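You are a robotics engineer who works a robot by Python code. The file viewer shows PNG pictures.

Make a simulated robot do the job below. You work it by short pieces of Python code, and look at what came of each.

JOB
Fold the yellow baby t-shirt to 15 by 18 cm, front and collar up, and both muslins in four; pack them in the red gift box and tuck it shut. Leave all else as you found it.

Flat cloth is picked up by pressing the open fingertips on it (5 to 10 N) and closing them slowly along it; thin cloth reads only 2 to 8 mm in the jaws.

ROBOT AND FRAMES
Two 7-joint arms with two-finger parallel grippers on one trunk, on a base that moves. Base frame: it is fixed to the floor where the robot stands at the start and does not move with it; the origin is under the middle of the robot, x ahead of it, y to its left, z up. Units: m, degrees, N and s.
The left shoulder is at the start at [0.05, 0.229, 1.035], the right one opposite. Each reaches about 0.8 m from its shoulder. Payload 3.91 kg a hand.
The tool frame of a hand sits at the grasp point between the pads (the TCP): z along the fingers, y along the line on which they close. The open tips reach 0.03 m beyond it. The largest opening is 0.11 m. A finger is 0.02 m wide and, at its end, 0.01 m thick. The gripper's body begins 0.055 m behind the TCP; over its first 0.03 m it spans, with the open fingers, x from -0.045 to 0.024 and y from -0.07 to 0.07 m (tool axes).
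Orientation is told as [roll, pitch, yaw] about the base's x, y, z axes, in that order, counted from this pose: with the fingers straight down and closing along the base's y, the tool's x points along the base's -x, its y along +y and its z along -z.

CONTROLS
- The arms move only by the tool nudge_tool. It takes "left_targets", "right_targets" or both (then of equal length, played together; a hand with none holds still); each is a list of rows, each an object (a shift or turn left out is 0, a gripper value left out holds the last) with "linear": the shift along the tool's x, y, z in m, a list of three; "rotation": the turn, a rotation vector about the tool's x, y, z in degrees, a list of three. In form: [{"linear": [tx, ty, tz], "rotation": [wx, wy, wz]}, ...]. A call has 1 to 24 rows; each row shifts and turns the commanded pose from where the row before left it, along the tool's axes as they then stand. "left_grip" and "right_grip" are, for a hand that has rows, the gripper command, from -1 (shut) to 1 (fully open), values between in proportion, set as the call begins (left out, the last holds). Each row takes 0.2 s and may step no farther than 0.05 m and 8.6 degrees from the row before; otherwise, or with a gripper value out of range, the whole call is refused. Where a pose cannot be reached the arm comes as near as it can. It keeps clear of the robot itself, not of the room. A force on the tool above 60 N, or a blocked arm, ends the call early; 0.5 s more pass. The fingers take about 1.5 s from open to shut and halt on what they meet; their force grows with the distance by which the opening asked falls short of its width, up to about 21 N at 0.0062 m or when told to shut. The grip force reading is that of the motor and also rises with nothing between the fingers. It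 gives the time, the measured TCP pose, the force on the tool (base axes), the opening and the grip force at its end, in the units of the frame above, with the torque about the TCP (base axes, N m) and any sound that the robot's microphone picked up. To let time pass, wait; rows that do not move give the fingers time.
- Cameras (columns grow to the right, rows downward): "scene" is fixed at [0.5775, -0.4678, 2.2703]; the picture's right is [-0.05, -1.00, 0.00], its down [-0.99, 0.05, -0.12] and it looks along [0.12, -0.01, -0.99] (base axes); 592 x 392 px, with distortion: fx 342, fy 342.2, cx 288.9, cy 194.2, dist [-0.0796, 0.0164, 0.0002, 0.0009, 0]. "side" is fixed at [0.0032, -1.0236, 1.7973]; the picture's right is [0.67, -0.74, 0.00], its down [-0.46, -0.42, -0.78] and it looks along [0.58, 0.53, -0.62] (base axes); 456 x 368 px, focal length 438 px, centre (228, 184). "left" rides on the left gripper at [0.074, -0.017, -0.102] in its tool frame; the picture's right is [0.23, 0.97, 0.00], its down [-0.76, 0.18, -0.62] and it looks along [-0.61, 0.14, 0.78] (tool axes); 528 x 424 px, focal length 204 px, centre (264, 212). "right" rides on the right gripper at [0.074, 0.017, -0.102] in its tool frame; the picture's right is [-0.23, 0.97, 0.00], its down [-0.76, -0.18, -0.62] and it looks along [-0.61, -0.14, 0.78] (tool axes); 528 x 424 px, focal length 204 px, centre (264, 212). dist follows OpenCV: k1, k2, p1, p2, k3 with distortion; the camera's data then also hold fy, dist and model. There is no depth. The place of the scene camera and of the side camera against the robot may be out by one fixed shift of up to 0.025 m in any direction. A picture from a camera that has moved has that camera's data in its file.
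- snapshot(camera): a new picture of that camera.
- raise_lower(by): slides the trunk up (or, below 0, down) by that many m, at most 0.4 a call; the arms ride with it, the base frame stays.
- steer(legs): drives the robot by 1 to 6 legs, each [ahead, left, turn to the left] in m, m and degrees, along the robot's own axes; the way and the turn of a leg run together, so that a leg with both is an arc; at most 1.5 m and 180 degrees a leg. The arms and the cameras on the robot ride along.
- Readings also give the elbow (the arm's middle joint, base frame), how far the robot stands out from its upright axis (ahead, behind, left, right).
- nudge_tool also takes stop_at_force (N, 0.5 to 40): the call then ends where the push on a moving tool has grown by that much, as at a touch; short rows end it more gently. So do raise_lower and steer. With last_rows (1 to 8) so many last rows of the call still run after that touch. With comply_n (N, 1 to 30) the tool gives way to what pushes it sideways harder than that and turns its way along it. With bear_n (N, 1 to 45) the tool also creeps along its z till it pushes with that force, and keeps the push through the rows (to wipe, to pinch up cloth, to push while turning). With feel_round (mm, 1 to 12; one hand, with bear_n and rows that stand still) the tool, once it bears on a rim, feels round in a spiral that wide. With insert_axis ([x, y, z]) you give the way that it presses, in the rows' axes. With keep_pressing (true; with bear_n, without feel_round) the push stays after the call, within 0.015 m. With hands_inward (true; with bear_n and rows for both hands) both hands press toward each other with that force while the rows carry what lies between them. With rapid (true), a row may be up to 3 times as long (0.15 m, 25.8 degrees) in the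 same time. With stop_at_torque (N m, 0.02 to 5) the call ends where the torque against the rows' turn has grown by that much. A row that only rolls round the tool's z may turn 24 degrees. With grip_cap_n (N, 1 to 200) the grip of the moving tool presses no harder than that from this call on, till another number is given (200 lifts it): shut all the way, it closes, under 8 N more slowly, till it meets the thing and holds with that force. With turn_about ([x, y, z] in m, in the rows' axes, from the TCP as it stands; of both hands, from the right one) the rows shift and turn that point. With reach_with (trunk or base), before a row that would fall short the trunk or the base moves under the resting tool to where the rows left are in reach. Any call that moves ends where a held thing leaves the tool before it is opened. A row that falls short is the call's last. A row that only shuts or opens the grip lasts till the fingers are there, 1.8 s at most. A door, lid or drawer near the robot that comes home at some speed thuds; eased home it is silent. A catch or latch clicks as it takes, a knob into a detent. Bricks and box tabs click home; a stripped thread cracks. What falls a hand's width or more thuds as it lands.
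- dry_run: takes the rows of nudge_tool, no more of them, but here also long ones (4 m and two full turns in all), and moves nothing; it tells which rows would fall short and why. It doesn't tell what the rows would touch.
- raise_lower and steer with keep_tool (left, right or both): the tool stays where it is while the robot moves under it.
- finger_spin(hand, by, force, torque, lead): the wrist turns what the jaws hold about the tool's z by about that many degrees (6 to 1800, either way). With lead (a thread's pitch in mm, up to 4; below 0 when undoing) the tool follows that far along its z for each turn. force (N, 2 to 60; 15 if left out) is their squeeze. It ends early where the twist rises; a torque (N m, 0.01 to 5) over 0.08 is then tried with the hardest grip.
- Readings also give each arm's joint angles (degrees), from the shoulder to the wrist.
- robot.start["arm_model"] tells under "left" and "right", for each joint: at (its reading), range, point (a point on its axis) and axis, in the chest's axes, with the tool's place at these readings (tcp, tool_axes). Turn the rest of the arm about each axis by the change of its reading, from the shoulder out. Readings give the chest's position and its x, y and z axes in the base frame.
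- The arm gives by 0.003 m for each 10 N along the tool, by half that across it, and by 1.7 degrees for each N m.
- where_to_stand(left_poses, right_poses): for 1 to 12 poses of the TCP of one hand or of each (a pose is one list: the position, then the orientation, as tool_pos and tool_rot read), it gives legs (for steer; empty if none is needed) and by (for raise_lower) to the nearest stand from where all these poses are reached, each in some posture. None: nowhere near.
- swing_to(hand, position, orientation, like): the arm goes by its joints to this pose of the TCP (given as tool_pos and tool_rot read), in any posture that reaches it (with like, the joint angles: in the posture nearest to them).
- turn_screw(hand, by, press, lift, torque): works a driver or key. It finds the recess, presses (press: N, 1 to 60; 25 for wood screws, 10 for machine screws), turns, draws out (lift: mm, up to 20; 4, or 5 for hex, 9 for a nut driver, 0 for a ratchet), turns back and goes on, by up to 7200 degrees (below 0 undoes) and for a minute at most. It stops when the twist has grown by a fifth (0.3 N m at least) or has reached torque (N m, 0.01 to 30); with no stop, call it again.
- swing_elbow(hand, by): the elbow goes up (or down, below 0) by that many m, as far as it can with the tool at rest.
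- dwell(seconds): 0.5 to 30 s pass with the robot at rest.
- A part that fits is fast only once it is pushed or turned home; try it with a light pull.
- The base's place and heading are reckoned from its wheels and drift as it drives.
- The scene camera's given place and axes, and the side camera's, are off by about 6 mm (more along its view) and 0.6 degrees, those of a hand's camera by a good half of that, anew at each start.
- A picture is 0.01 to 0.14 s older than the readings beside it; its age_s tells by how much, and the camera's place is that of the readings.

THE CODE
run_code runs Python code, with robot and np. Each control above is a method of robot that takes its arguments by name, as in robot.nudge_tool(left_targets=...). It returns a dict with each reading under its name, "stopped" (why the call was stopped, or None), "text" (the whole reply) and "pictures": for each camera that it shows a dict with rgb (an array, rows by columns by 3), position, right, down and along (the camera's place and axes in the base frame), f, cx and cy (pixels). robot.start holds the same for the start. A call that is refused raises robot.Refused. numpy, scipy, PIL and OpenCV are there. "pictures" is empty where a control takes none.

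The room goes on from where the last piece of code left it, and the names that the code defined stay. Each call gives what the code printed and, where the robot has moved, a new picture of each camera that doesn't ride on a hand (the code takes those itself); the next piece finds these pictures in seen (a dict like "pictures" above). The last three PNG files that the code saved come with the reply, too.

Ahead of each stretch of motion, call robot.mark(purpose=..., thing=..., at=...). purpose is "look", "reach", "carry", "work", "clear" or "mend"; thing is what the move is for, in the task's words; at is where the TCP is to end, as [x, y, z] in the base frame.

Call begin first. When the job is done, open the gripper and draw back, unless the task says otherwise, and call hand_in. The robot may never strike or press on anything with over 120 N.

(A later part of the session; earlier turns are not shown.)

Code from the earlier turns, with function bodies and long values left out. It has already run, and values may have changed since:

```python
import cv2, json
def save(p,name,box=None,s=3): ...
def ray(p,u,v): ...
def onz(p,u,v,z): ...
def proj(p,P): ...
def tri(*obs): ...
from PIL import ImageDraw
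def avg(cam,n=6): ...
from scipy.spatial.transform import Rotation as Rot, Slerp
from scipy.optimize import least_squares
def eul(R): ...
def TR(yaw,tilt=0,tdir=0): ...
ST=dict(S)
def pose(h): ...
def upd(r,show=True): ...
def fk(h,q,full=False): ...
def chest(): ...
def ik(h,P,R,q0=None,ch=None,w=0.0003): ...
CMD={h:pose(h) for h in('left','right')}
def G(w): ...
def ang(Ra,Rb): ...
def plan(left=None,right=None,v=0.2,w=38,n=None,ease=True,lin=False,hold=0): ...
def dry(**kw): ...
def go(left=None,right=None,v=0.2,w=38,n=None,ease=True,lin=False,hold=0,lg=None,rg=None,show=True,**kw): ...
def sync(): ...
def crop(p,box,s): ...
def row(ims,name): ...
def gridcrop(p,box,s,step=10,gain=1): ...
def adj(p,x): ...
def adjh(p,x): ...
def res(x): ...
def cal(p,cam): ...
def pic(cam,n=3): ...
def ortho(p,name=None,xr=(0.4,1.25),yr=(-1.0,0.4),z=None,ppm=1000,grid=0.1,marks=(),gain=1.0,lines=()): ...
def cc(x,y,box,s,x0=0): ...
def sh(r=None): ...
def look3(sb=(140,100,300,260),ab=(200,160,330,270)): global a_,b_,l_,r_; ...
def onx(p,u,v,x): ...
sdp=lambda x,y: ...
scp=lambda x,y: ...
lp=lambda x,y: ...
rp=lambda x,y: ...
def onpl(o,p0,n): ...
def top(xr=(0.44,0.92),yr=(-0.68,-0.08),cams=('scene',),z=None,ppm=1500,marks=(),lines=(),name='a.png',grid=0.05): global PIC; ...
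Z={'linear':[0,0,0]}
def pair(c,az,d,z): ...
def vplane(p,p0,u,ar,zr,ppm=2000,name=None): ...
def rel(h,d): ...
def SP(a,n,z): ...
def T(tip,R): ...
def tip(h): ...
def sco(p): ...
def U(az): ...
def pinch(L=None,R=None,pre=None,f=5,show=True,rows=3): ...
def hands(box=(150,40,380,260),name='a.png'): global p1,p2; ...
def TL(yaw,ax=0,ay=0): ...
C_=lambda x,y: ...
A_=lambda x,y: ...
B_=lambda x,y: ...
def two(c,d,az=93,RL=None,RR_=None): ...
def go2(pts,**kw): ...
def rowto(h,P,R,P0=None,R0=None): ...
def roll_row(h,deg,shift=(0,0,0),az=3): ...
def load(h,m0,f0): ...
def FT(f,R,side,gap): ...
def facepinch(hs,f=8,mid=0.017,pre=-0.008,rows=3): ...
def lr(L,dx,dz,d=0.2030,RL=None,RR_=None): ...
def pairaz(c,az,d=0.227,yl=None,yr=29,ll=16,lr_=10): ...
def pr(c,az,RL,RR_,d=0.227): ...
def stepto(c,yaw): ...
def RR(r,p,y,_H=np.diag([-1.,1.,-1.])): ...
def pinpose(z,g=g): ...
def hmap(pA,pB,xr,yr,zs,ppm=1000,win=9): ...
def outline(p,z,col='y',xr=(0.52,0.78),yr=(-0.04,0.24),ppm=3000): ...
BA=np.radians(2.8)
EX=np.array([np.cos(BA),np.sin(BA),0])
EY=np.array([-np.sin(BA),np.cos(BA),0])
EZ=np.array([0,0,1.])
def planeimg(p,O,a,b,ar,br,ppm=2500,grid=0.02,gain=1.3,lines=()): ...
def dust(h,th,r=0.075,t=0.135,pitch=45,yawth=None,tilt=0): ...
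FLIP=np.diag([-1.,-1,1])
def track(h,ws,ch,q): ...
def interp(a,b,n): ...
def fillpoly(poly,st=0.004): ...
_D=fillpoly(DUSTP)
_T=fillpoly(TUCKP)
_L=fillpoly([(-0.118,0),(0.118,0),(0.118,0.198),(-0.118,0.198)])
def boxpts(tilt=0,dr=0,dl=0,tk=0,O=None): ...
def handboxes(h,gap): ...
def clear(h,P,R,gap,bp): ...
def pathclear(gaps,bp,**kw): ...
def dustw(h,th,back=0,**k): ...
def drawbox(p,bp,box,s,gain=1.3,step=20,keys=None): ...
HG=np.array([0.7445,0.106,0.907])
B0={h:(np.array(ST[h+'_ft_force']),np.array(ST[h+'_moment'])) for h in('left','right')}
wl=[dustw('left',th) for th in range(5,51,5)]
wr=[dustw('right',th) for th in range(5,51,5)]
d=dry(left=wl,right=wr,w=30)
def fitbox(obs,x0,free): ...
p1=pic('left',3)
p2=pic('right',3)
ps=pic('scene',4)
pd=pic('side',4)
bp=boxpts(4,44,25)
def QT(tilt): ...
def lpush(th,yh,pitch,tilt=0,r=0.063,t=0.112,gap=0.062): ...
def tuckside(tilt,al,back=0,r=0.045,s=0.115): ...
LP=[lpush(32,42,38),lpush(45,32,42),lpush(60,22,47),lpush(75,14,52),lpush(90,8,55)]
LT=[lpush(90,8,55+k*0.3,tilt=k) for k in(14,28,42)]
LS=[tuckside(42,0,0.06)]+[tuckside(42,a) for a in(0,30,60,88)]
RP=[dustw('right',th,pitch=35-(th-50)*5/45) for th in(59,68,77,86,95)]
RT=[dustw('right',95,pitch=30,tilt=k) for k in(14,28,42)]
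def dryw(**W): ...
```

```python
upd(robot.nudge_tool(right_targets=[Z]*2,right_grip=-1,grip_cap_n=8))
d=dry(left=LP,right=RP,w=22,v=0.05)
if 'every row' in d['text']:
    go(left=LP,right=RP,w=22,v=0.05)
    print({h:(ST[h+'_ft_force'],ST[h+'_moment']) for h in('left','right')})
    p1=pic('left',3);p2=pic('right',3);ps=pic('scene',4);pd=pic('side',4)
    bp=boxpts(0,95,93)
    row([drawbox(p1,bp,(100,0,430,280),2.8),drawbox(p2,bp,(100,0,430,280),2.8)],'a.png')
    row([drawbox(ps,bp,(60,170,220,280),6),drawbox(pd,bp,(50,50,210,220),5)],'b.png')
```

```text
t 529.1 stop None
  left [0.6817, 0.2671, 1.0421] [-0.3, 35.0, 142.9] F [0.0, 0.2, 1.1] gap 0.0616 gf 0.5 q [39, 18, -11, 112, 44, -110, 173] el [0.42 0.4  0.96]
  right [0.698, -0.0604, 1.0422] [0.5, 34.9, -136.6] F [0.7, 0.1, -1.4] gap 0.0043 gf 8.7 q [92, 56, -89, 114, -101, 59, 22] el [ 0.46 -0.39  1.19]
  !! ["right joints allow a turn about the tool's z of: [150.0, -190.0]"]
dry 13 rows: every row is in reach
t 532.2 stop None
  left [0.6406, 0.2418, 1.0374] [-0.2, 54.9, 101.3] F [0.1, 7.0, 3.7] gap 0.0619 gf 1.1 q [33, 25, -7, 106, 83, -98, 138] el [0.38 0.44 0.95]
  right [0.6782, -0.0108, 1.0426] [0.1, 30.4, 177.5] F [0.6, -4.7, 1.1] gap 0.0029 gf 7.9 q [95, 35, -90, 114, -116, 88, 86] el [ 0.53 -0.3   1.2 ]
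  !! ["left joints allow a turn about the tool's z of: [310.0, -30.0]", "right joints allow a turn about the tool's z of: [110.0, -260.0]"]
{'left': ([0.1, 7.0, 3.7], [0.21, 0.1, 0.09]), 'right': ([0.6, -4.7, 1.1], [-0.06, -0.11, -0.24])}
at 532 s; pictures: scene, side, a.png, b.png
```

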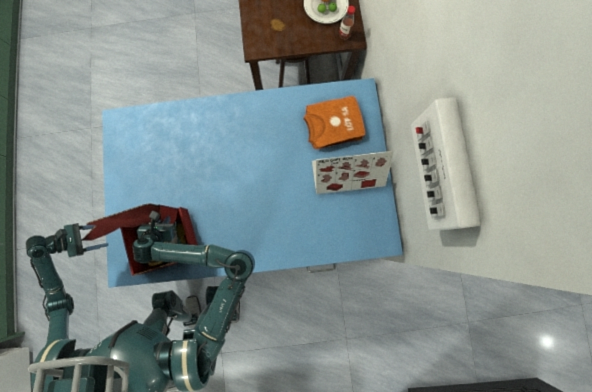

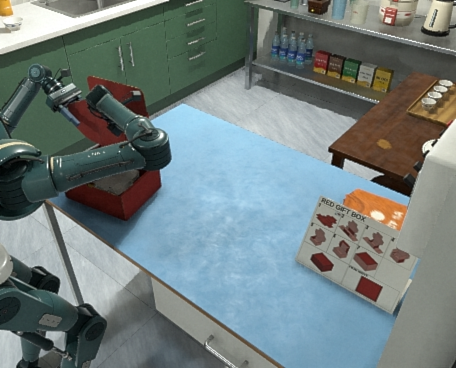

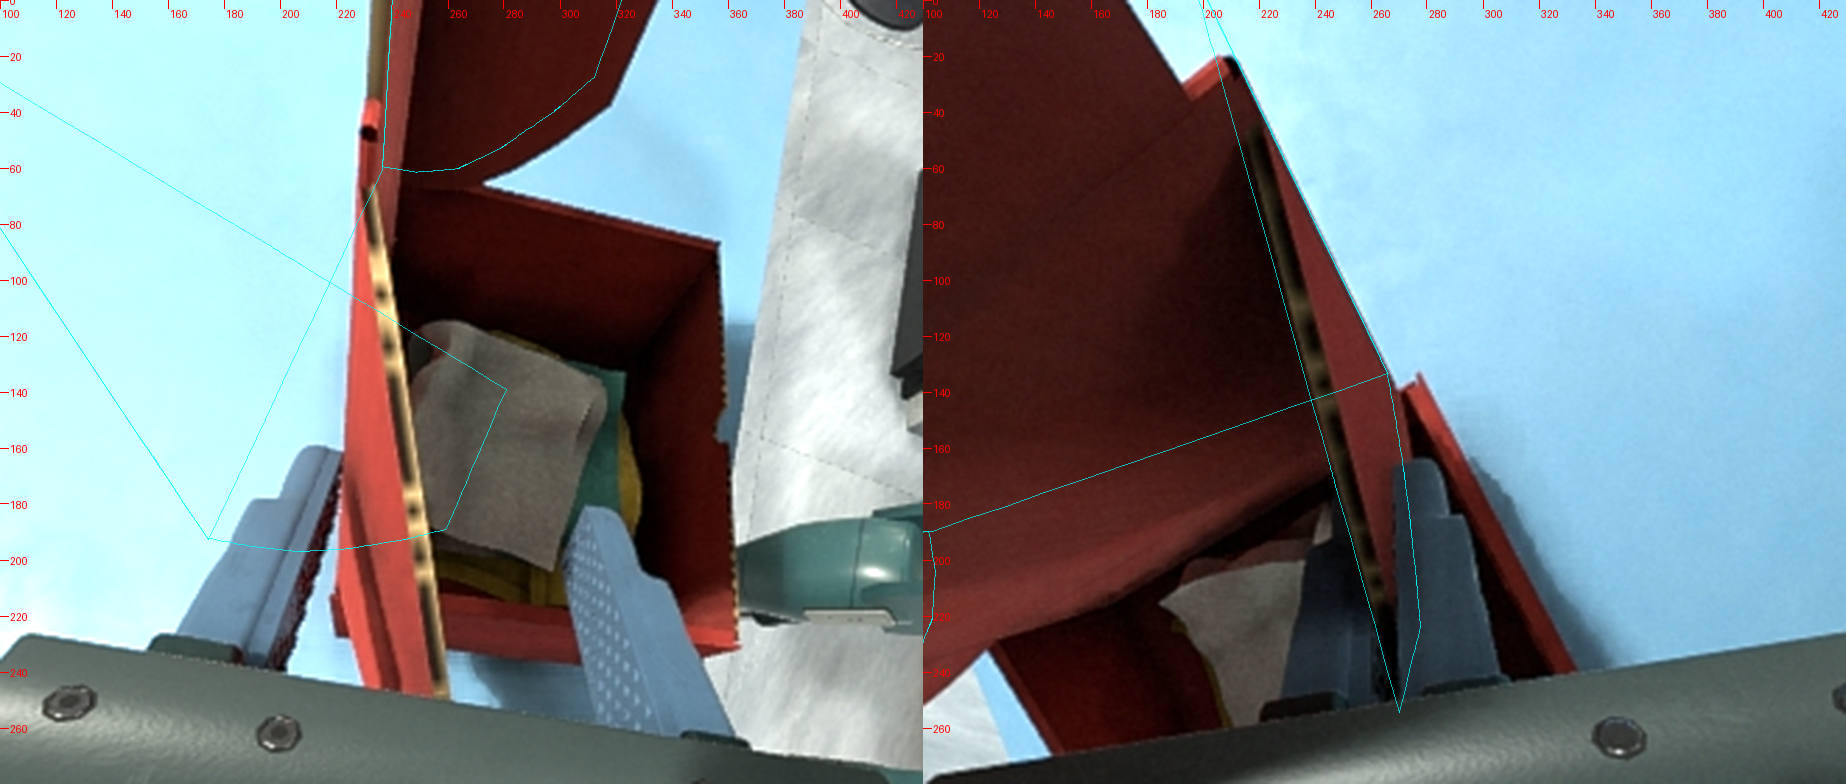

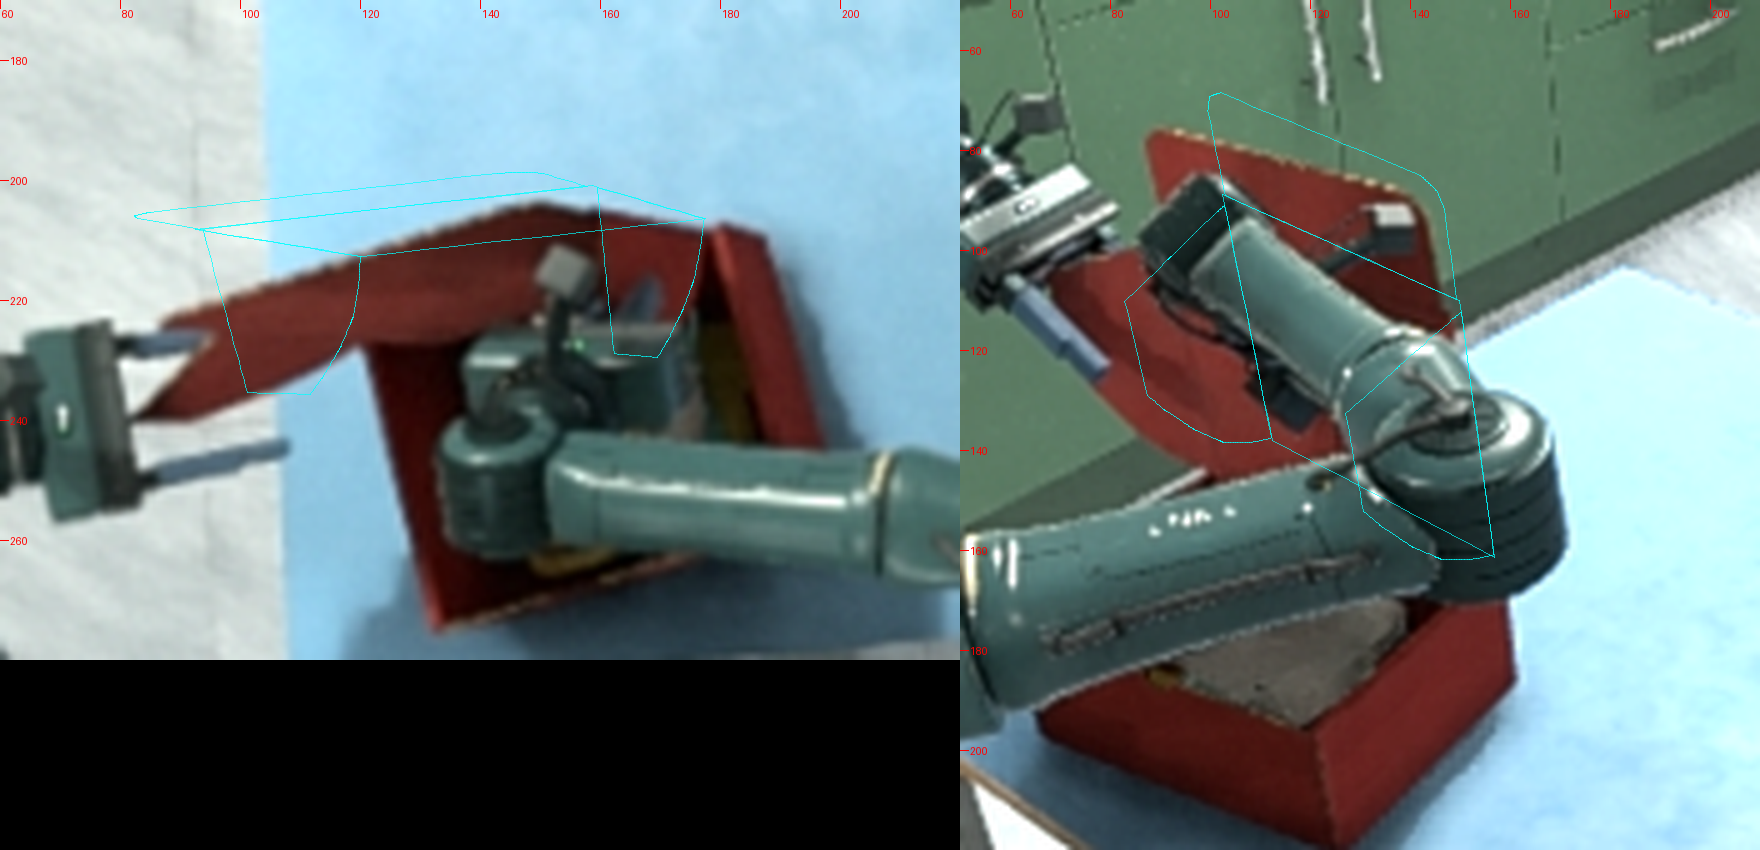

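```python
HG0=HG.copy();BA0=BA
def setbox(x,y,yaw):
    global HG,BA,EX,EY,BY
    HG=np.array([x,y,0.907]);BA=np.radians(yaw);BY=yaw;EX=np.array([np.cos(BA),np.sin(BA),0]);EY=np.array([-np.sin(BA),np.cos(BA),0])
def bpt(x,part,ab):
    """x=[hx,hy,yaw,tilt,dr,dl,tk]"""
    if part=='box': v=np.array(ab,float);Q=np.eye(3)
    else:
        Q=Rot.from_rotvec([0,-np.radians(x[3]),0]).as_matrix()
        if part=='lid': v=np.array([0,ab[0],ab[1]])
        elif part=='tk': a=np.radians(x[6]);v=np.array([-ab[1]*np.sin(a),ab[0],0.198+ab[1]*np.cos(a)])
        else:
            sg=-1 if part=='dr' else 1;a=np.radians(x[4] if part=='dr' else x[5]);v=np.array([-ab[0]*np.sin(a),sg*(0.118+ab[0]*np.cos(a)),ab[1]])
    return np.array([x[0],x[1],0.907])+Rot.from_rotvec([0,0,np.radians(x[2])]).as_matrix()@(Q@v)
def fitbox(obs,x0,free):
    x=np.array(x0,float);sc=np.array([100,100,1,1,1,1,1.])[free]
    def f(z):
        x[free]=z/sc;o=[]
        for p,u,v,part,ab in obs:
            X=bpt(x,part,ab);o.append((proj(p,X)[0]-[u,v])*((X-p['position'])@p['along'])/p['f']*1000)
        return np.concatenate(o)
    s=least_squares(f,x[free]*sc);x[free]=s.x/sc;print('fit',x[:2].round(4),x[2:].round(1),'res mm',s.fun.round(0));return x
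FL=(-0.2,0.129,0);FR=(-0.2,-0.129,0);BR=(0,-0.129,0);BL=(0,0.129,0)
x=fitbox([(p1,364,231,'box',FL),(p1,357,87,'box',FR),(p2,277,134,'box',BR),(ps,133,275.3,'box',FL),(ps,180,207.3,'box',BR),(pd,123.5,195,'box',FR)],[0.72,0.1,15,0,107,20,0],[0,1,2])
x=fitbox([(p1,318,37,'dr',(0.094,0.085)),(p1,231.5,47,'lid',(0.118,0.198)),(p2,210,24,'lid',(-0.118,0.198)),(ps,82.5,239,'dl',(0.094,0.158))],x,[3,4,5])
setbox(*x[:3]);XB=x.copy()
def drawbox(p,bp,box,s,gain=1.3,step=20,keys=None):
    I=gridcrop(p,box,s,step,gain);d=ImageDraw.Draw(I,'RGBA');L=[]
    for k in('lid','dr','dl','tk'):
        if keys and k not in keys: continue
        base={'lid':_L,'dr':_D,'dl':_D,'tk':_T}[k];L.append(bp[k][cv2.convexHull((base*1000).astype(np.float32),returnPoints=False).ravel()])
    L.append(np.array([HG+a*EX+b*EY for a,b,_ in(FL,FR,BR,BL)]))
    for P in L:
        P=np.vstack([np.linspace(P[i],P[(i+1)%len(P)],12) for i in range(len(P))])
        ok=((P-p['position'])@p['along'])>0.02;uv=(proj(p,P)-box[:2])*s
        for i in range(len(P)-1):
            if ok[i] and ok[i+1]: d.line([tuple(uv[i]),tuple(uv[i+1])],fill=(0,255,255,170))
    return I
bp=boxpts(*x[3:])
row([drawbox(p1,bp,(100,0,430,280),2.8),drawbox(p2,bp,(100,0,430,280),2.8)],'a.png')
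row([drawbox(ps,bp,(60,170,220,290),6),drawbox(pd,bp,(50,50,210,225),5)],'b.png')
```

```text
fit [0.7148 0.102 ] [ 14.8   0.  107.   20.    0. ] res mm [-0. -2. -3. -4. -2. -1. -2.  1.  1. -1. -6.  6.]
fit [0.7148 0.102 ] [ 14.8   3.2 109.   13.8   0. ] res mm [ -1.  -1.   1.  -4.  -0.  -1. -10.   6.]
at 532 s; pictures: a.png, b.png
```

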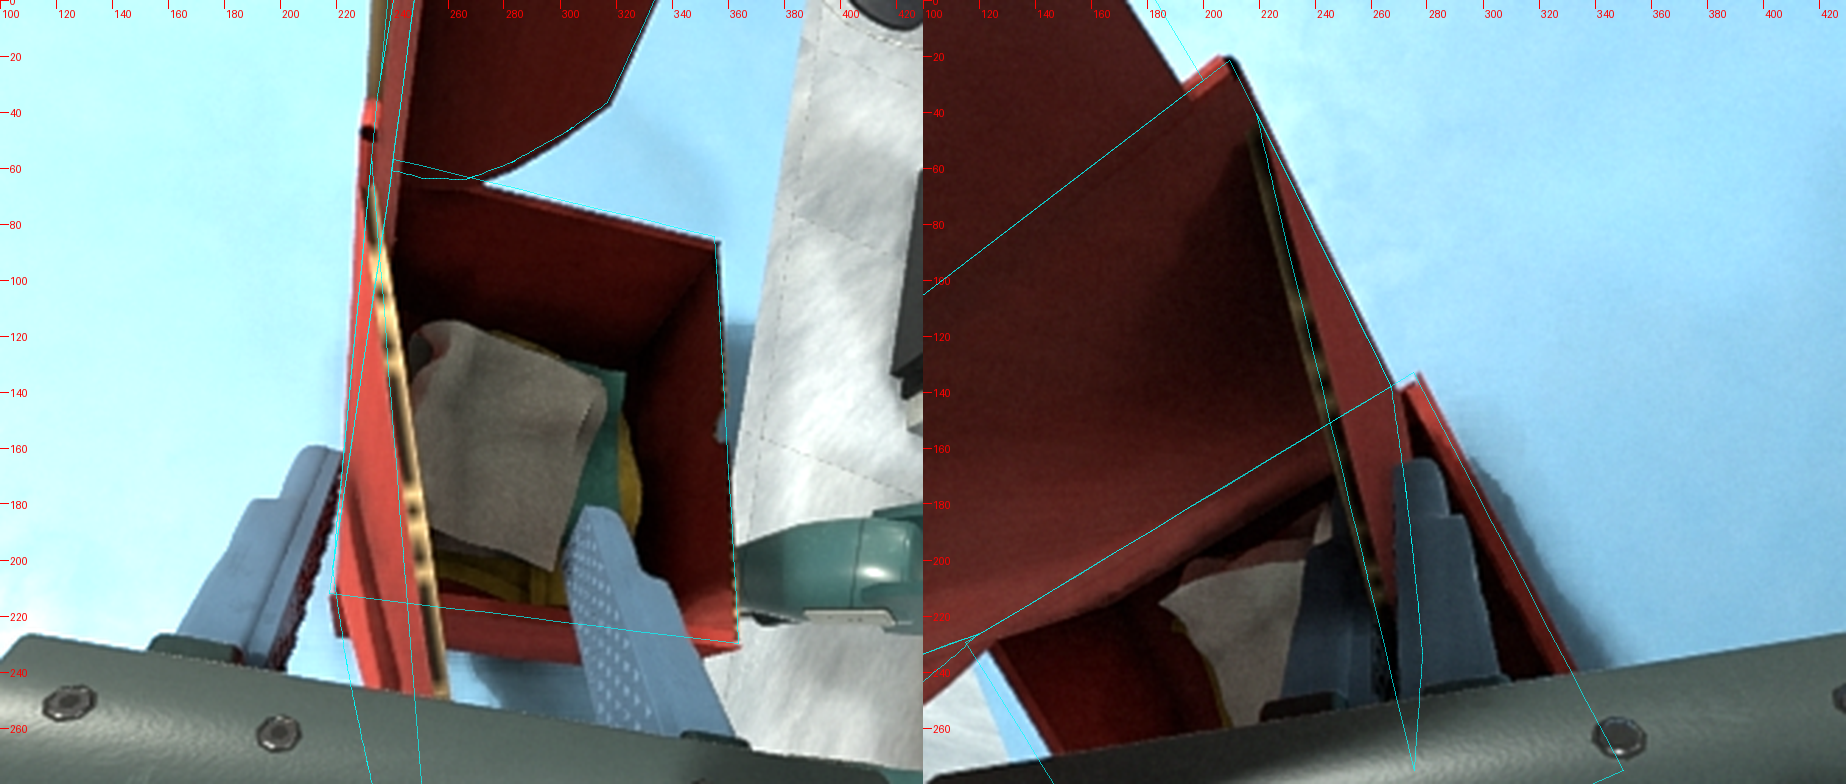

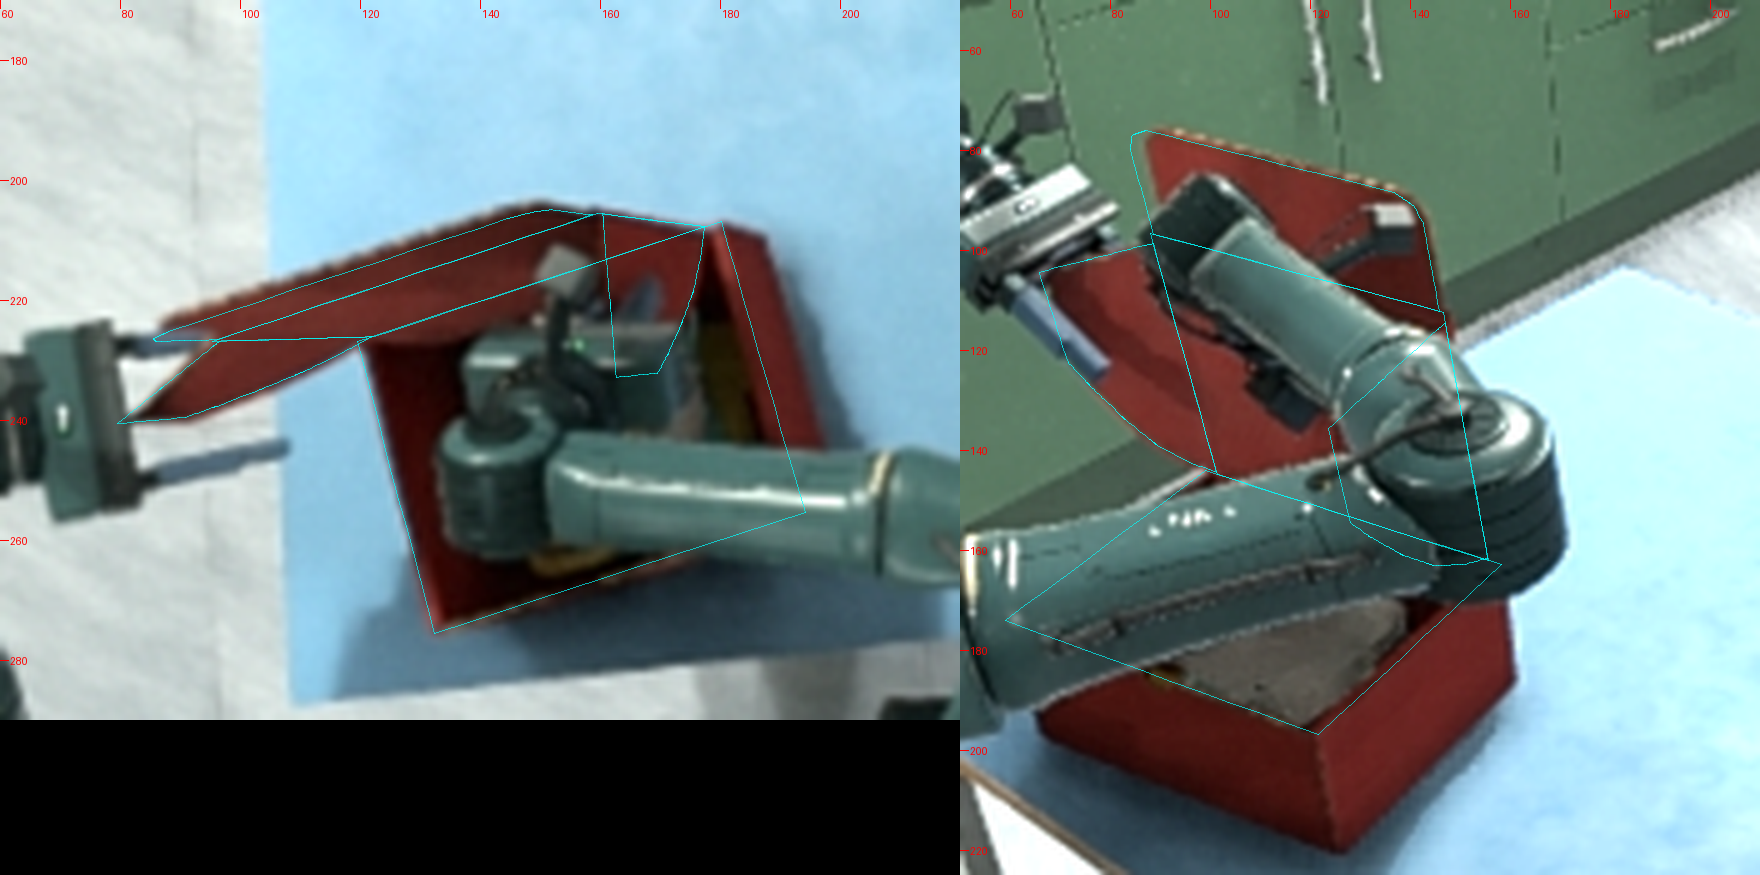

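```python
sync();P,R=CMD['left'];Pb=P-R[:,2]*0.115
bp=boxpts(3,109,20,0)
for a in range(0,181,30): print(a,clear('left',Pb,R@Rot.from_rotvec([0,0,np.radians(a)]).as_matrix(),0.045,bp))
rows=[{'linear':[0,0,-d]} for d in(0.008,0.022,0.035,0.035,0.015)]+[{'rotation':[0,0,22.5]}]*8
d=robot.dry_run(left_targets=rows);print(d['text'])
for x_ in track('left',[(Pb,R@Rot.from_rotvec([0,0,np.radians(a)]).as_matrix()) for a in(0,60,120,180)],None,np.array(ST['left_joint angles'])): print(x_)
```

```text
0 {'lid': (0.098, 'f-'), 'dr': (0.311, 'f+'), 'dl': (0.032, 'f+'), 'tk': (0.102, 'f-'), 'wall': (0.198, 'f-')}
30 {'lid': (0.089, 'f-'), 'dr': (0.311, 'f-'), 'dl': (0.03, 'f+'), 'tk': (0.092, 'f-'), 'wall': (0.194, 'f+')}
60 {'lid': (0.087, 'f-'), 'dr': (0.304, 'f-'), 'dl': (0.03, 'f+'), 'tk': (0.089, 'f-'), 'wall': (0.19, 'f+')}
90 {'lid': (0.087, 'f-'), 'dr': (0.302, 'f-'), 'dl': (0.031, 'f+'), 'tk': (0.089, 'f-'), 'wall': (0.19, 'f+')}
120 {'lid': (0.092, 'f-'), 'dr': (0.302, 'f-'), 'dl': (0.033, 'f+'), 'tk': (0.094, 'f-'), 'wall': (0.19, 'f+')}
150 {'lid': (0.102, 'f-'), 'dr': (0.304, 'f-'), 'dl': (0.034, 'f-'), 'tk': (0.105, 'f-'), 'wall': (0.192, 'f+')}
180 {'lid': (0.098, 'f+'), 'dr': (0.311, 'f-'), 'dl': (0.032, 'f-'), 'tk': (0.102, 'f+'), 'wall': (0.198, 'f+')}
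every row is in reach
(array([  39.,   34.,    3.,  102.,   96., -108.,  139.]), 0.0, 0.0, array([0.39, 0.49, 0.99]))
(array([  39.,   33.,    4.,  102.,   94., -109.,   79.]), 0.0, 0.0, array([0.39, 0.48, 0.99]))
(array([  39.,   32.,    5.,  102.,   93., -110.,   19.]), 0.0, 0.0, array([0.39, 0.47, 0.99]))
(array([  39.,   31.,    5.,  102.,   93., -111.,  -41.]), 0.0, 0.0, array([0.39, 0.47, 0.99]))
at 532 s; pictures: scene, side
```

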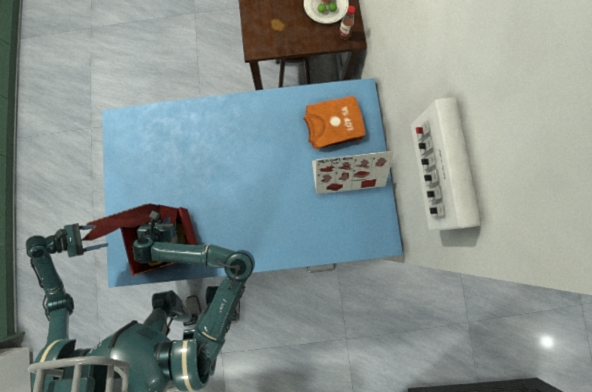

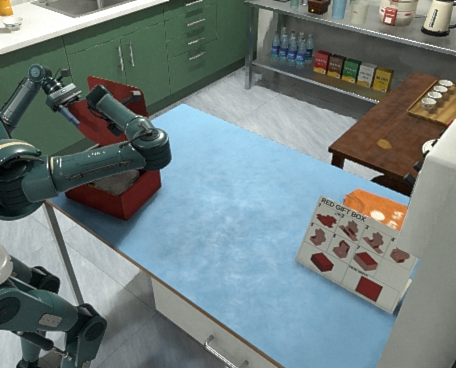

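```python
robot.mark(purpose='mend',thing='left dust flap of the red gift box',at=[float(v) for v in Pb])
upd(robot.nudge_tool(left_targets=rows));sync()
print({h:(ST[h+'_ft_force'],ST[h+'_moment']) for h in('left','right')})
p1=pic('left',3);p2=pic('right',3);ps=pic('scene',4);pd=pic('side',4)
bp=boxpts(3,109,20,0)
row([drawbox(p1,bp,(100,0,430,280),2.8),drawbox(p2,bp,(100,0,430,280),2.8)],'a.png')
row([drawbox(ps,bp,(60,170,220,290),6),drawbox(pd,bp,(50,50,210,225),5)],'b.png')
```

```text
t 535.3 stop None
  left [0.6228, 0.332, 1.1022] [0.0, -55.1, -79.0] F [0.8, 0.7, 2.3] gap 0.0616 gf 0.1 q [39, 43, -6, 102, 103, -98, -43] el [0.37 0.52 1.02]
  right [0.678, -0.0097, 1.0422] [-0.2, 30.1, 177.9] F [0.3, 0.5, 1.6] gap 0.0029 gf 8.3 q [95, 35, -90, 114, -116, 88, 85] el [ 0.53 -0.3   1.2 ]
  !! ["left joints allow a turn about the tool's z of: [130.0, -220.0]"]
{'left': ([0.8, 0.7, 2.3], [0.19, 0.1, -0.11]), 'right': ([0.3, 0.5, 1.6], [-0.03, -0.15, 0.04])}
at 535 s; pictures: scene, side, a.png, b.png
```

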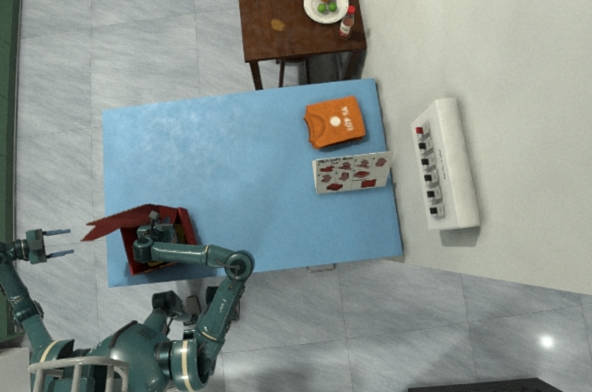

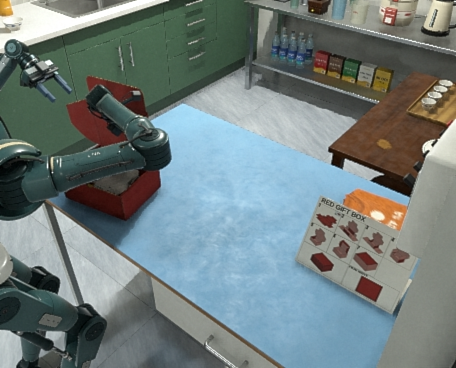

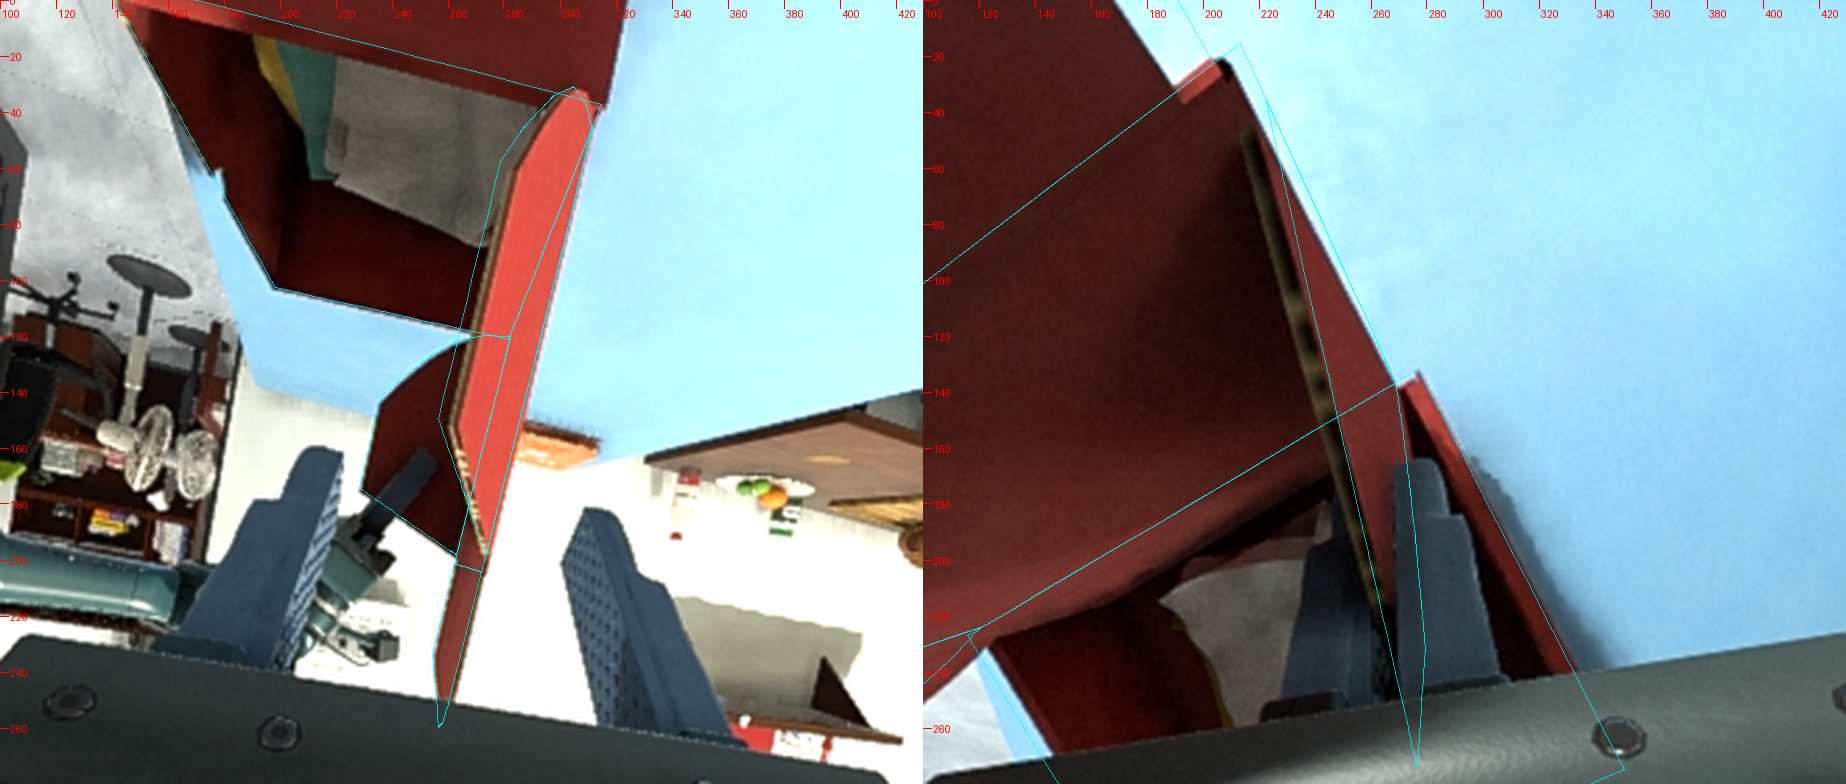

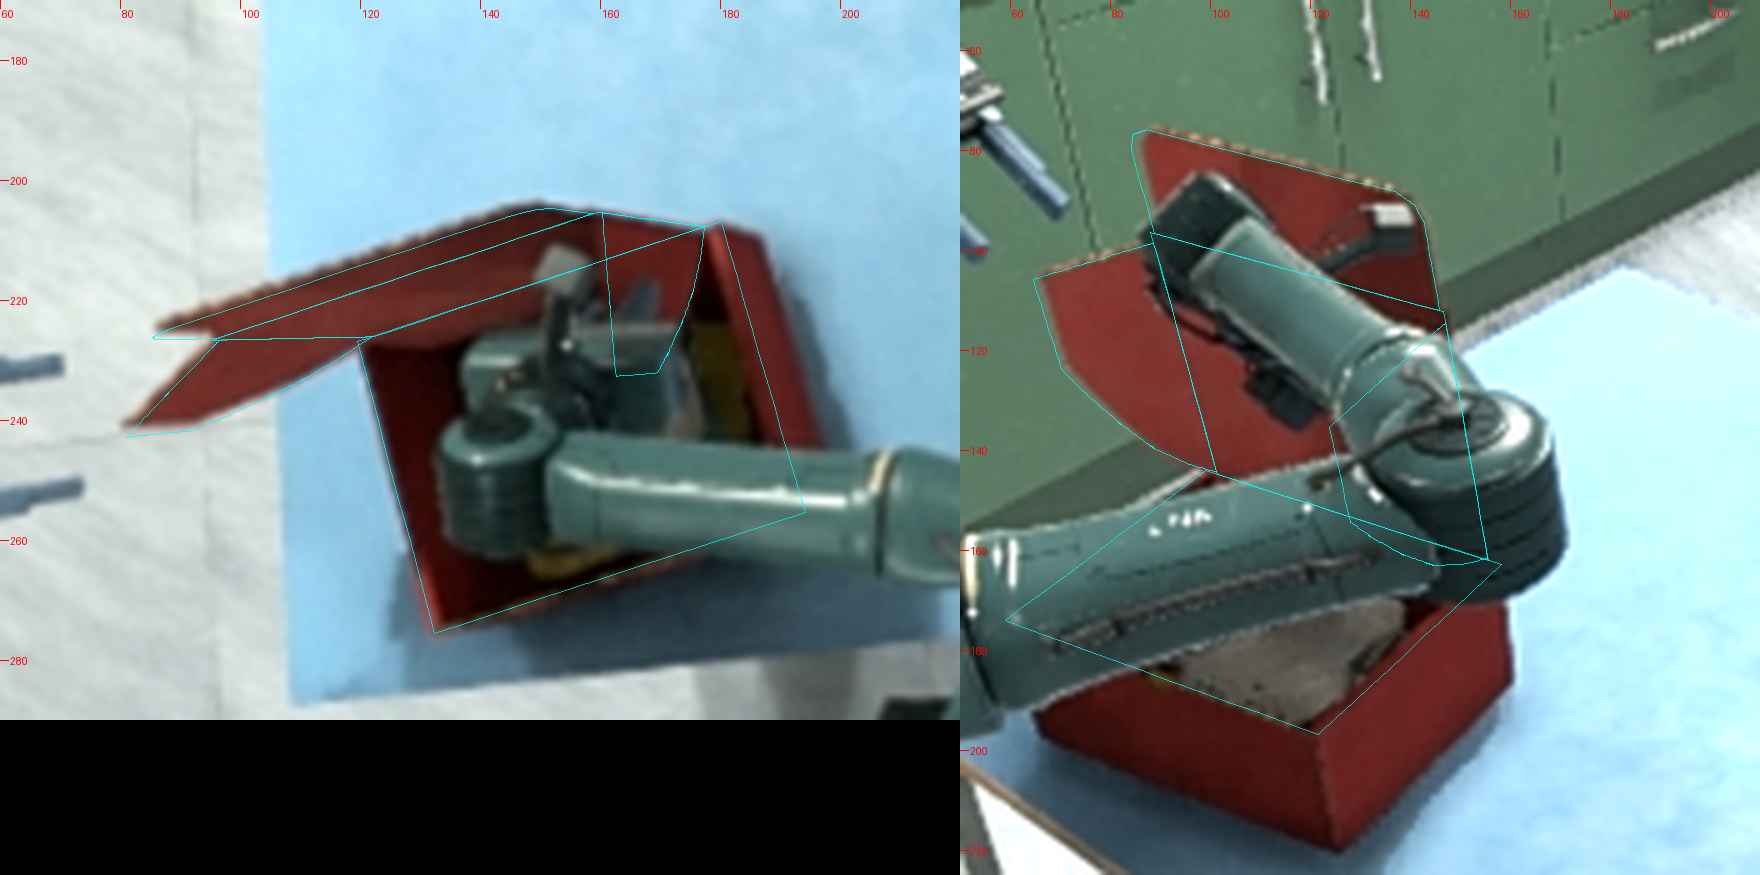

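```python
x=fitbox([(p1,198,103,'box',FR),(p1,316,38,'box',BL),(p2,277,132.5,'box',BR),(ps,133,275.3,'box',FL),(ps,180,207.3,'box',BR),(pd,123.5,195,'box',FR)],XB,[0,1,2])
x=fitbox([(p1,229,175,'dr',(0.094,0.158)),(p1,235.5,144,'dr',(0.094,0.085)),(p1,273,204,'lid',(0.118,0.198)),(p2,207,24,'lid',(-0.118,0.198)),(ps,80.3,241,'dl',(0.094,0.158)),(p1,261.5,152,'dl',(0.094,0.158))],x,[3,4,5])
setbox(*x[:3]);XB=x.copy();CR=HG-0.118*EY;print(CR)
def dustx(h,th,yawth=None,pitch=35,tilt=0,r=0.072,t=0.135,back=0,flip=False):
    sg=-1 if h=='right' else 1;a=np.radians(th)
    P=sg*0.118*EY+r*(sg*EY*np.cos(a)-EX*np.sin(a))+t*EZ
    az=BY-sg*(90-(th if yawth is None else yawth));R=TR(az,pitch,az)
    if flip: R=R@FLIP
    Q=QT(tilt);R=Q@R;return (HG+Q@P-R[:,2]*back,R)
def aboutCR(yaw):
    a=np.radians(yaw);c=CR+0.118*np.array([-np.sin(a),np.cos(a),0]);setbox(c[0],c[1],yaw)
tl=XB[3];th0=XB[5]
LA=[dustx('left',th0,th0-5,pitch=42,tilt=tl,back=0.075),dustx('left',th0,pitch=35,tilt=tl)]
pathclear({'left':0.04},boxpts(*XB[3:]),left=LA,v=0.09)
LB=[]
for yw,th in((11,22),(7,28),(3.0,36),(2.8,48),(2.8,60),(2.8,72),(2.8,84),(2.8,95)):
    aboutCR(yw);LB.append(dustx('left',th,th+6,tilt=tl))
LC=[dustx('left',95,101,tilt=k,pitch=35-(k-3)*0.1) for k in(16,29,42)]
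def tuckside(h,tilt,al,back=0,r=0.045,s=0.118,cam=1):
    sg=-1 if h=='right' else 1;u=QT(tilt+al)@EZ
    P=HG+QT(tilt)@(0.198*EZ)+r*u+sg*(s+back)*EY;z=-sg*EY;xx=u*cam
    return (P,np.stack([xx,np.cross(z,xx),z],1))
RC=[dustx('right',96,pitch=30-(k-3)*0.2,tilt=k,flip=True) for k in(16,29,42)]
print(dustx('right',97,pitch=30,tilt=3,flip=True)[0],pose('right')[0])
dryw(left=LA+LB+LC)
for x_ in track('left',LA+LB+LC,None,np.array(ST['left_joint angles'])): print(x_)
for cam in(1,-1):
    RS=[dustx('right',96,pitch=22,tilt=42,flip=True,back=0.07)];RS+=interp(RS[0],tuckside('right',42,0,0.07,cam=cam),4)+[tuckside('right',42,a,cam=cam) for a in(0,30,60,90)]
    dryw(right=RC+RS)
    for x_ in track('right',RC+RS,None,np.array(ST['right_joint angles'])): print(x_)
print(clear('left',*LC[-1],0.007,boxpts(42,96,95)),clear('right',*RC[-1],0.003,boxpts(42,96,95)))
setbox(*XB[:3])
```

```text
fit [0.7155 0.1021] [ 15.1   3.2 109.   13.8   0. ] res mm [ 2.  0. -1. -1. -0. -2. -1.  0.  1. -3. -4.  6.]
fit [0.7155 0.1021] [15.1  3.1 94.1 16.2  0. ] res mm [-2.  0. -0.  0. -1.  0.  1. -3. -0.  2.  1. -1.]
[ 0.74633327 -0.01183597  0.907     ]
left 8 {'lid': (0.051, 'f-', 8), 'dr': (0.268, 'f-', 8), 'dl': (0.019, 'f+', 5), 'tk': (0.07, 'body', 8), 'wall': (0.11, 'f-', 8)}
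[ 0.66756753 -0.00690317  1.03807489] [ 0.678  -0.0097  1.0422]
every row is in reach
(array([ 40.,  47., -10., 115.,  88., -96., -24.]), 0.0, 0.0, array([0.36, 0.53, 1.03]))
(array([ 41.,  40., -22., 115.,  73., -94., -16.]), 0.0, 0.0, array([0.38, 0.5 , 1.01]))
(array([ 42.,  39., -23., 115.,  68., -93., -10.]), 0.0, 0.0, array([0.38, 0.5 , 1.01]))
(array([ 43.,  38., -23., 112.,  66., -92., -10.]), 0.0, 0.0, array([0.39, 0.5 , 1.01]))
(array([ 44.,  37., -24., 111.,  63., -92.,  -7.]), 0.0, 0.0, array([0.4 , 0.49, 1.01]))
(array([ 42.,  35., -25., 117.,  54., -94.,   8.]), 0.0, 0.0, array([0.4 , 0.48, 1.  ]))
(array([ 42.,  32., -28., 122.,  43., -99.,  22.]), 0.0, 0.0, array([0.4 , 0.47, 0.99]))
(array([  43.,   27.,  -32.,  124.,   33., -106.,   35.]), 0.0, 0.0, array([0.42, 0.44, 0.99]))
(array([  46.,   23.,  -39.,  123.,   26., -112.,   49.]), 0.0, 0.0, array([0.43, 0.42, 0.99]))
(array([  60.,   27.,  -56.,  120.,   33., -112.,   73.]), 0.0, 0.0, array([0.46, 0.44, 1.05]))
(array([  55.,   32.,  -64.,  130.,   17., -108.,   79.]), 0.0, 0.0, array([0.44, 0.46, 1.03]))
(array([  49.,   35.,  -75.,  135.,   -4., -104.,   86.]), 0.0, 0.0, array([0.41, 0.47, 1.01]))
(array([ 44.,  37., -86., 133., -27., -99.,  94.]), 0.0, 0.0, array([0.39, 0.48, 1.  ]))
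right hand would fall short: row 4, 5, 6, 7, 8, 9, 10, 11, 12 (row 4: joint 4 at its end (1 is at the shoulder); short by 0.015 m and 0.0 degrees; another posture of the arm reaches the last pose; with reach_with the robot looks for a place from which the rows are in reach)
(array([  90.,   36.,  -96.,  129., -136.,   92.,  101.]), 0.0, 0.0, array([ 0.52, -0.31,  1.18]))
(array([  85.,   35., -104.,  135., -156.,   97.,  110.]), 0.0, 0.0, array([ 0.53, -0.3 ,  1.15]))
(array([ 103.,   16., -136.,  135., -161.,   98.,  145.]), 0.0, 0.1, array([ 0.55, -0.21,  1.24]))
(array([ 103.,    6., -131.,  141., -148.,  112.,  152.]), 0.017, 3.6, array([ 0.56, -0.15,  1.24]))
(array([ 111.,   -3., -144.,  141., -161.,  111.,  151.]), 0.049, 14.1, array([ 0.54, -0.11,  1.28]))
(array([ 121.,   -8., -144.,  141., -161.,  107.,  144.]), 0.092, 31.1, array([ 0.52, -0.08,  1.32]))
(array([ 132.,  -15., -144.,  141., -161.,   99.,  138.]), 0.141, 48.1, array([ 0.47, -0.05,  1.37]))
(array([ 119.,   70., -142.,  111., -161.,  -57.,   16.]), 0.0, 0.1, array([ 0.38, -0.44,  1.22]))
(array([ 112.,   62., -135.,  116., -152.,  -46.,    8.]), 0.0, 0.0, array([ 0.42, -0.41,  1.23]))
(array([ 104.,   65., -129.,  117., -157.,  -44.,  -21.]), 0.0, 0.0, array([ 0.41, -0.42,  1.2 ]))
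(array([  94.,   65., -122.,  116., -161.,  -44.,  -51.]), 0.0, 0.0, array([ 0.41, -0.42,  1.18]))
(array([  89.,   63., -120.,  111., -161.,  -45.,  -83.]), 0.0, 0.0, array([ 0.42, -0.41,  1.17]))
right hand would fall short: row 4, 5, 6, 7, 8, 9, 10, 11, 12 (row 4: joint 4 at its end (1 is at the shoulder); short by 0.015 m and 0.0 degrees; another posture of the arm reaches the last pose; with reach_with the robot looks for a place from which the rows are in reach)
(array([  90.,   36.,  -96.,  129., -136.,   92.,  101.]), 0.0, 0.0, array([ 0.52, -0.31,  1.18]))
(array([  85.,   35., -104.,  135., -156.,   97.,  110.]), 0.0, 0.0, array([ 0.53, -0.3 ,  1.15]))
(array([ 103.,   16., -136.,  135., -161.,   98.,  145.]), 0.0, 0.1, array([ 0.55, -0.21,  1.24]))
(array([ 103.,    6., -131.,  141., -148.,  112.,  152.]), 0.017, 3.6, array([ 0.56, -0.15,  1.24]))
(array([ 115.,   45., -123.,  141., -135.,   59.,  129.]), 0.038, 7.1, array([ 0.48, -0.35,  1.27]))
(array([ 117.,   74., -123.,  141., -105.,   32.,  100.]), 0.0, 0.1, array([ 0.37, -0.44,  1.22]))
(array([  98.,   80., -107.,  125.,  -34.,   36.,   46.]), 0.0, 0.1, array([ 0.34, -0.45,  1.19]))
(array([  85.,   76., -102.,  111.,    4.,   55.,   29.]), 0.0, 0.0, array([ 0.36, -0.45,  1.17]))
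(array([  84.,   68., -101.,  116.,    6.,   42.,   27.]), 0.0, 0.0, array([ 0.4 , -0.43,  1.16]))
(array([ 75.,  69., -95., 117.,   3.,  41.,  -4.]), 0.0, 0.0, array([ 0.39, -0.43,  1.15]))
(array([ 66.,  68., -89., 116.,  -0.,  42., -35.]), 0.0, 0.0, array([ 0.39, -0.43,  1.13]))
(array([ 59.,  66., -83., 111.,  -4.,  44., -64.]), 0.0, 0.0, array([ 0.39, -0.42,  1.11]))
{'lid': (0.045, 'f-'), 'dr': (0.143, 'body'), 'dl': (0.001, 'f-'), 'tk': (0.048, 'body'), 'wall': (0.032, 'f+')} {'lid': (0.049, 'cam'), 'dr': (0.001, 'f+'), 'dl': (0.148, 'body'), 'tk': (0.007, 'cam'), 'wall': (0.03, 'f+')}
at 535 s; pictures: scene, side
```

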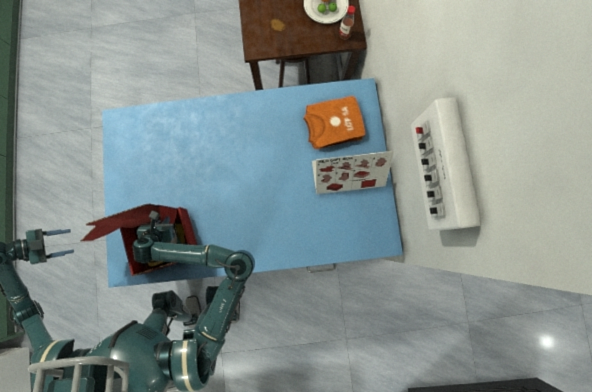

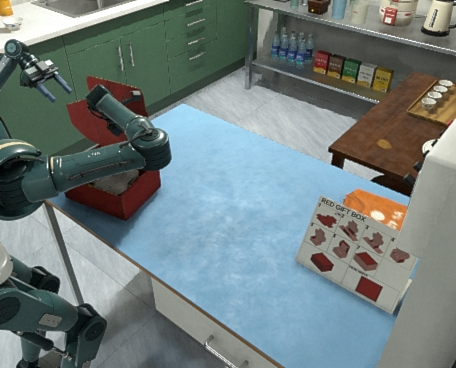

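```python
d=dry(left=LA,v=0.09)
if 'every row' in d['text']:
    robot.mark(purpose='reach',thing='left dust flap of the red gift box',at=[float(v) for v in LA[-1][0]])
    go(left=LA,v=0.09,lg=0.035,show=False)
    upd(robot.nudge_tool(left_targets=[Z]*2,left_grip=G(0.0065)))
    d=dry(left=LB[:3],v=0.04,w=20)
    if 'every row' in d['text']:
        robot.mark(purpose='mend',thing='red gift box',at=[float(v) for v in LB[2][0]])
        go(left=LB[:3],v=0.04,w=20)
        print({h:(ST[h+'_ft_force'],ST[h+'_moment']) for h in('left','right')})
        aboutCR(3.0)
        p1=pic('left',3);p2=pic('right',3);ps=pic('scene',4);pd=pic('side',4)
        bp=boxpts(3,96,36,0)
        row([drawbox(p1,bp,(100,0,430,280),2.8),drawbox(p2,bp,(100,0,430,280),2.8)],'a.png')
        row([drawbox(ps,bp,(60,170,220,290),6),drawbox(pd,bp,(50,50,210,225),5)],'b.png')
```

```text
dry 8 rows: every row is in reach
t 538.1 stop None
  left [0.6401, 0.2753, 1.0409] [3.6, -35.4, -60.9] F [0.0, 0.3, 1.5] gap 0.0072 gf 0.1 q [42, 42, -24, 115, 74, -93, -16] el [0.38 0.51 1.02]
  right [0.678, -0.0097, 1.0422] [-0.2, 30.1, 177.9] F [0.3, 0.3, 1.5] gap 0.0029 gf 7.8 q [95, 35, -90, 114, -116, 88, 85] el [ 0.53 -0.3   1.2 ]
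  !! ["left joints allow a turn about the tool's z of: [160.0, -190.0]"]
dry 7 rows: every row is in reach
t 540.1 stop None
  left [0.6821, 0.2797, 1.0393] [2.5, -37.4, -47.0] F [-0.9, -1.2, 1.4] gap 0.0079 gf 4.1 q [44, 38, -26, 111, 65, -90, -6] el [0.4  0.5  1.02]
  right [0.6778, -0.0093, 1.0418] [0.1, 29.9, 178.1] F [0.6, 1.5, -1.2] gap 0.0029 gf 8.3 q [95, 35, -90, 114, -115, 88, 85] el [ 0.52 -0.3   1.2 ]
  !! ["left joints allow a turn about the tool's z of: [170.0, -190.0]"]
{'left': ([-0.9, -1.2, 1.4], [-0.01, 0.17, -0.21]), 'right': ([0.6, 1.5, -1.2], [-0.15, -0.08, 0.08])}
at 540 s; pictures: scene, side, a.png, b.png
```

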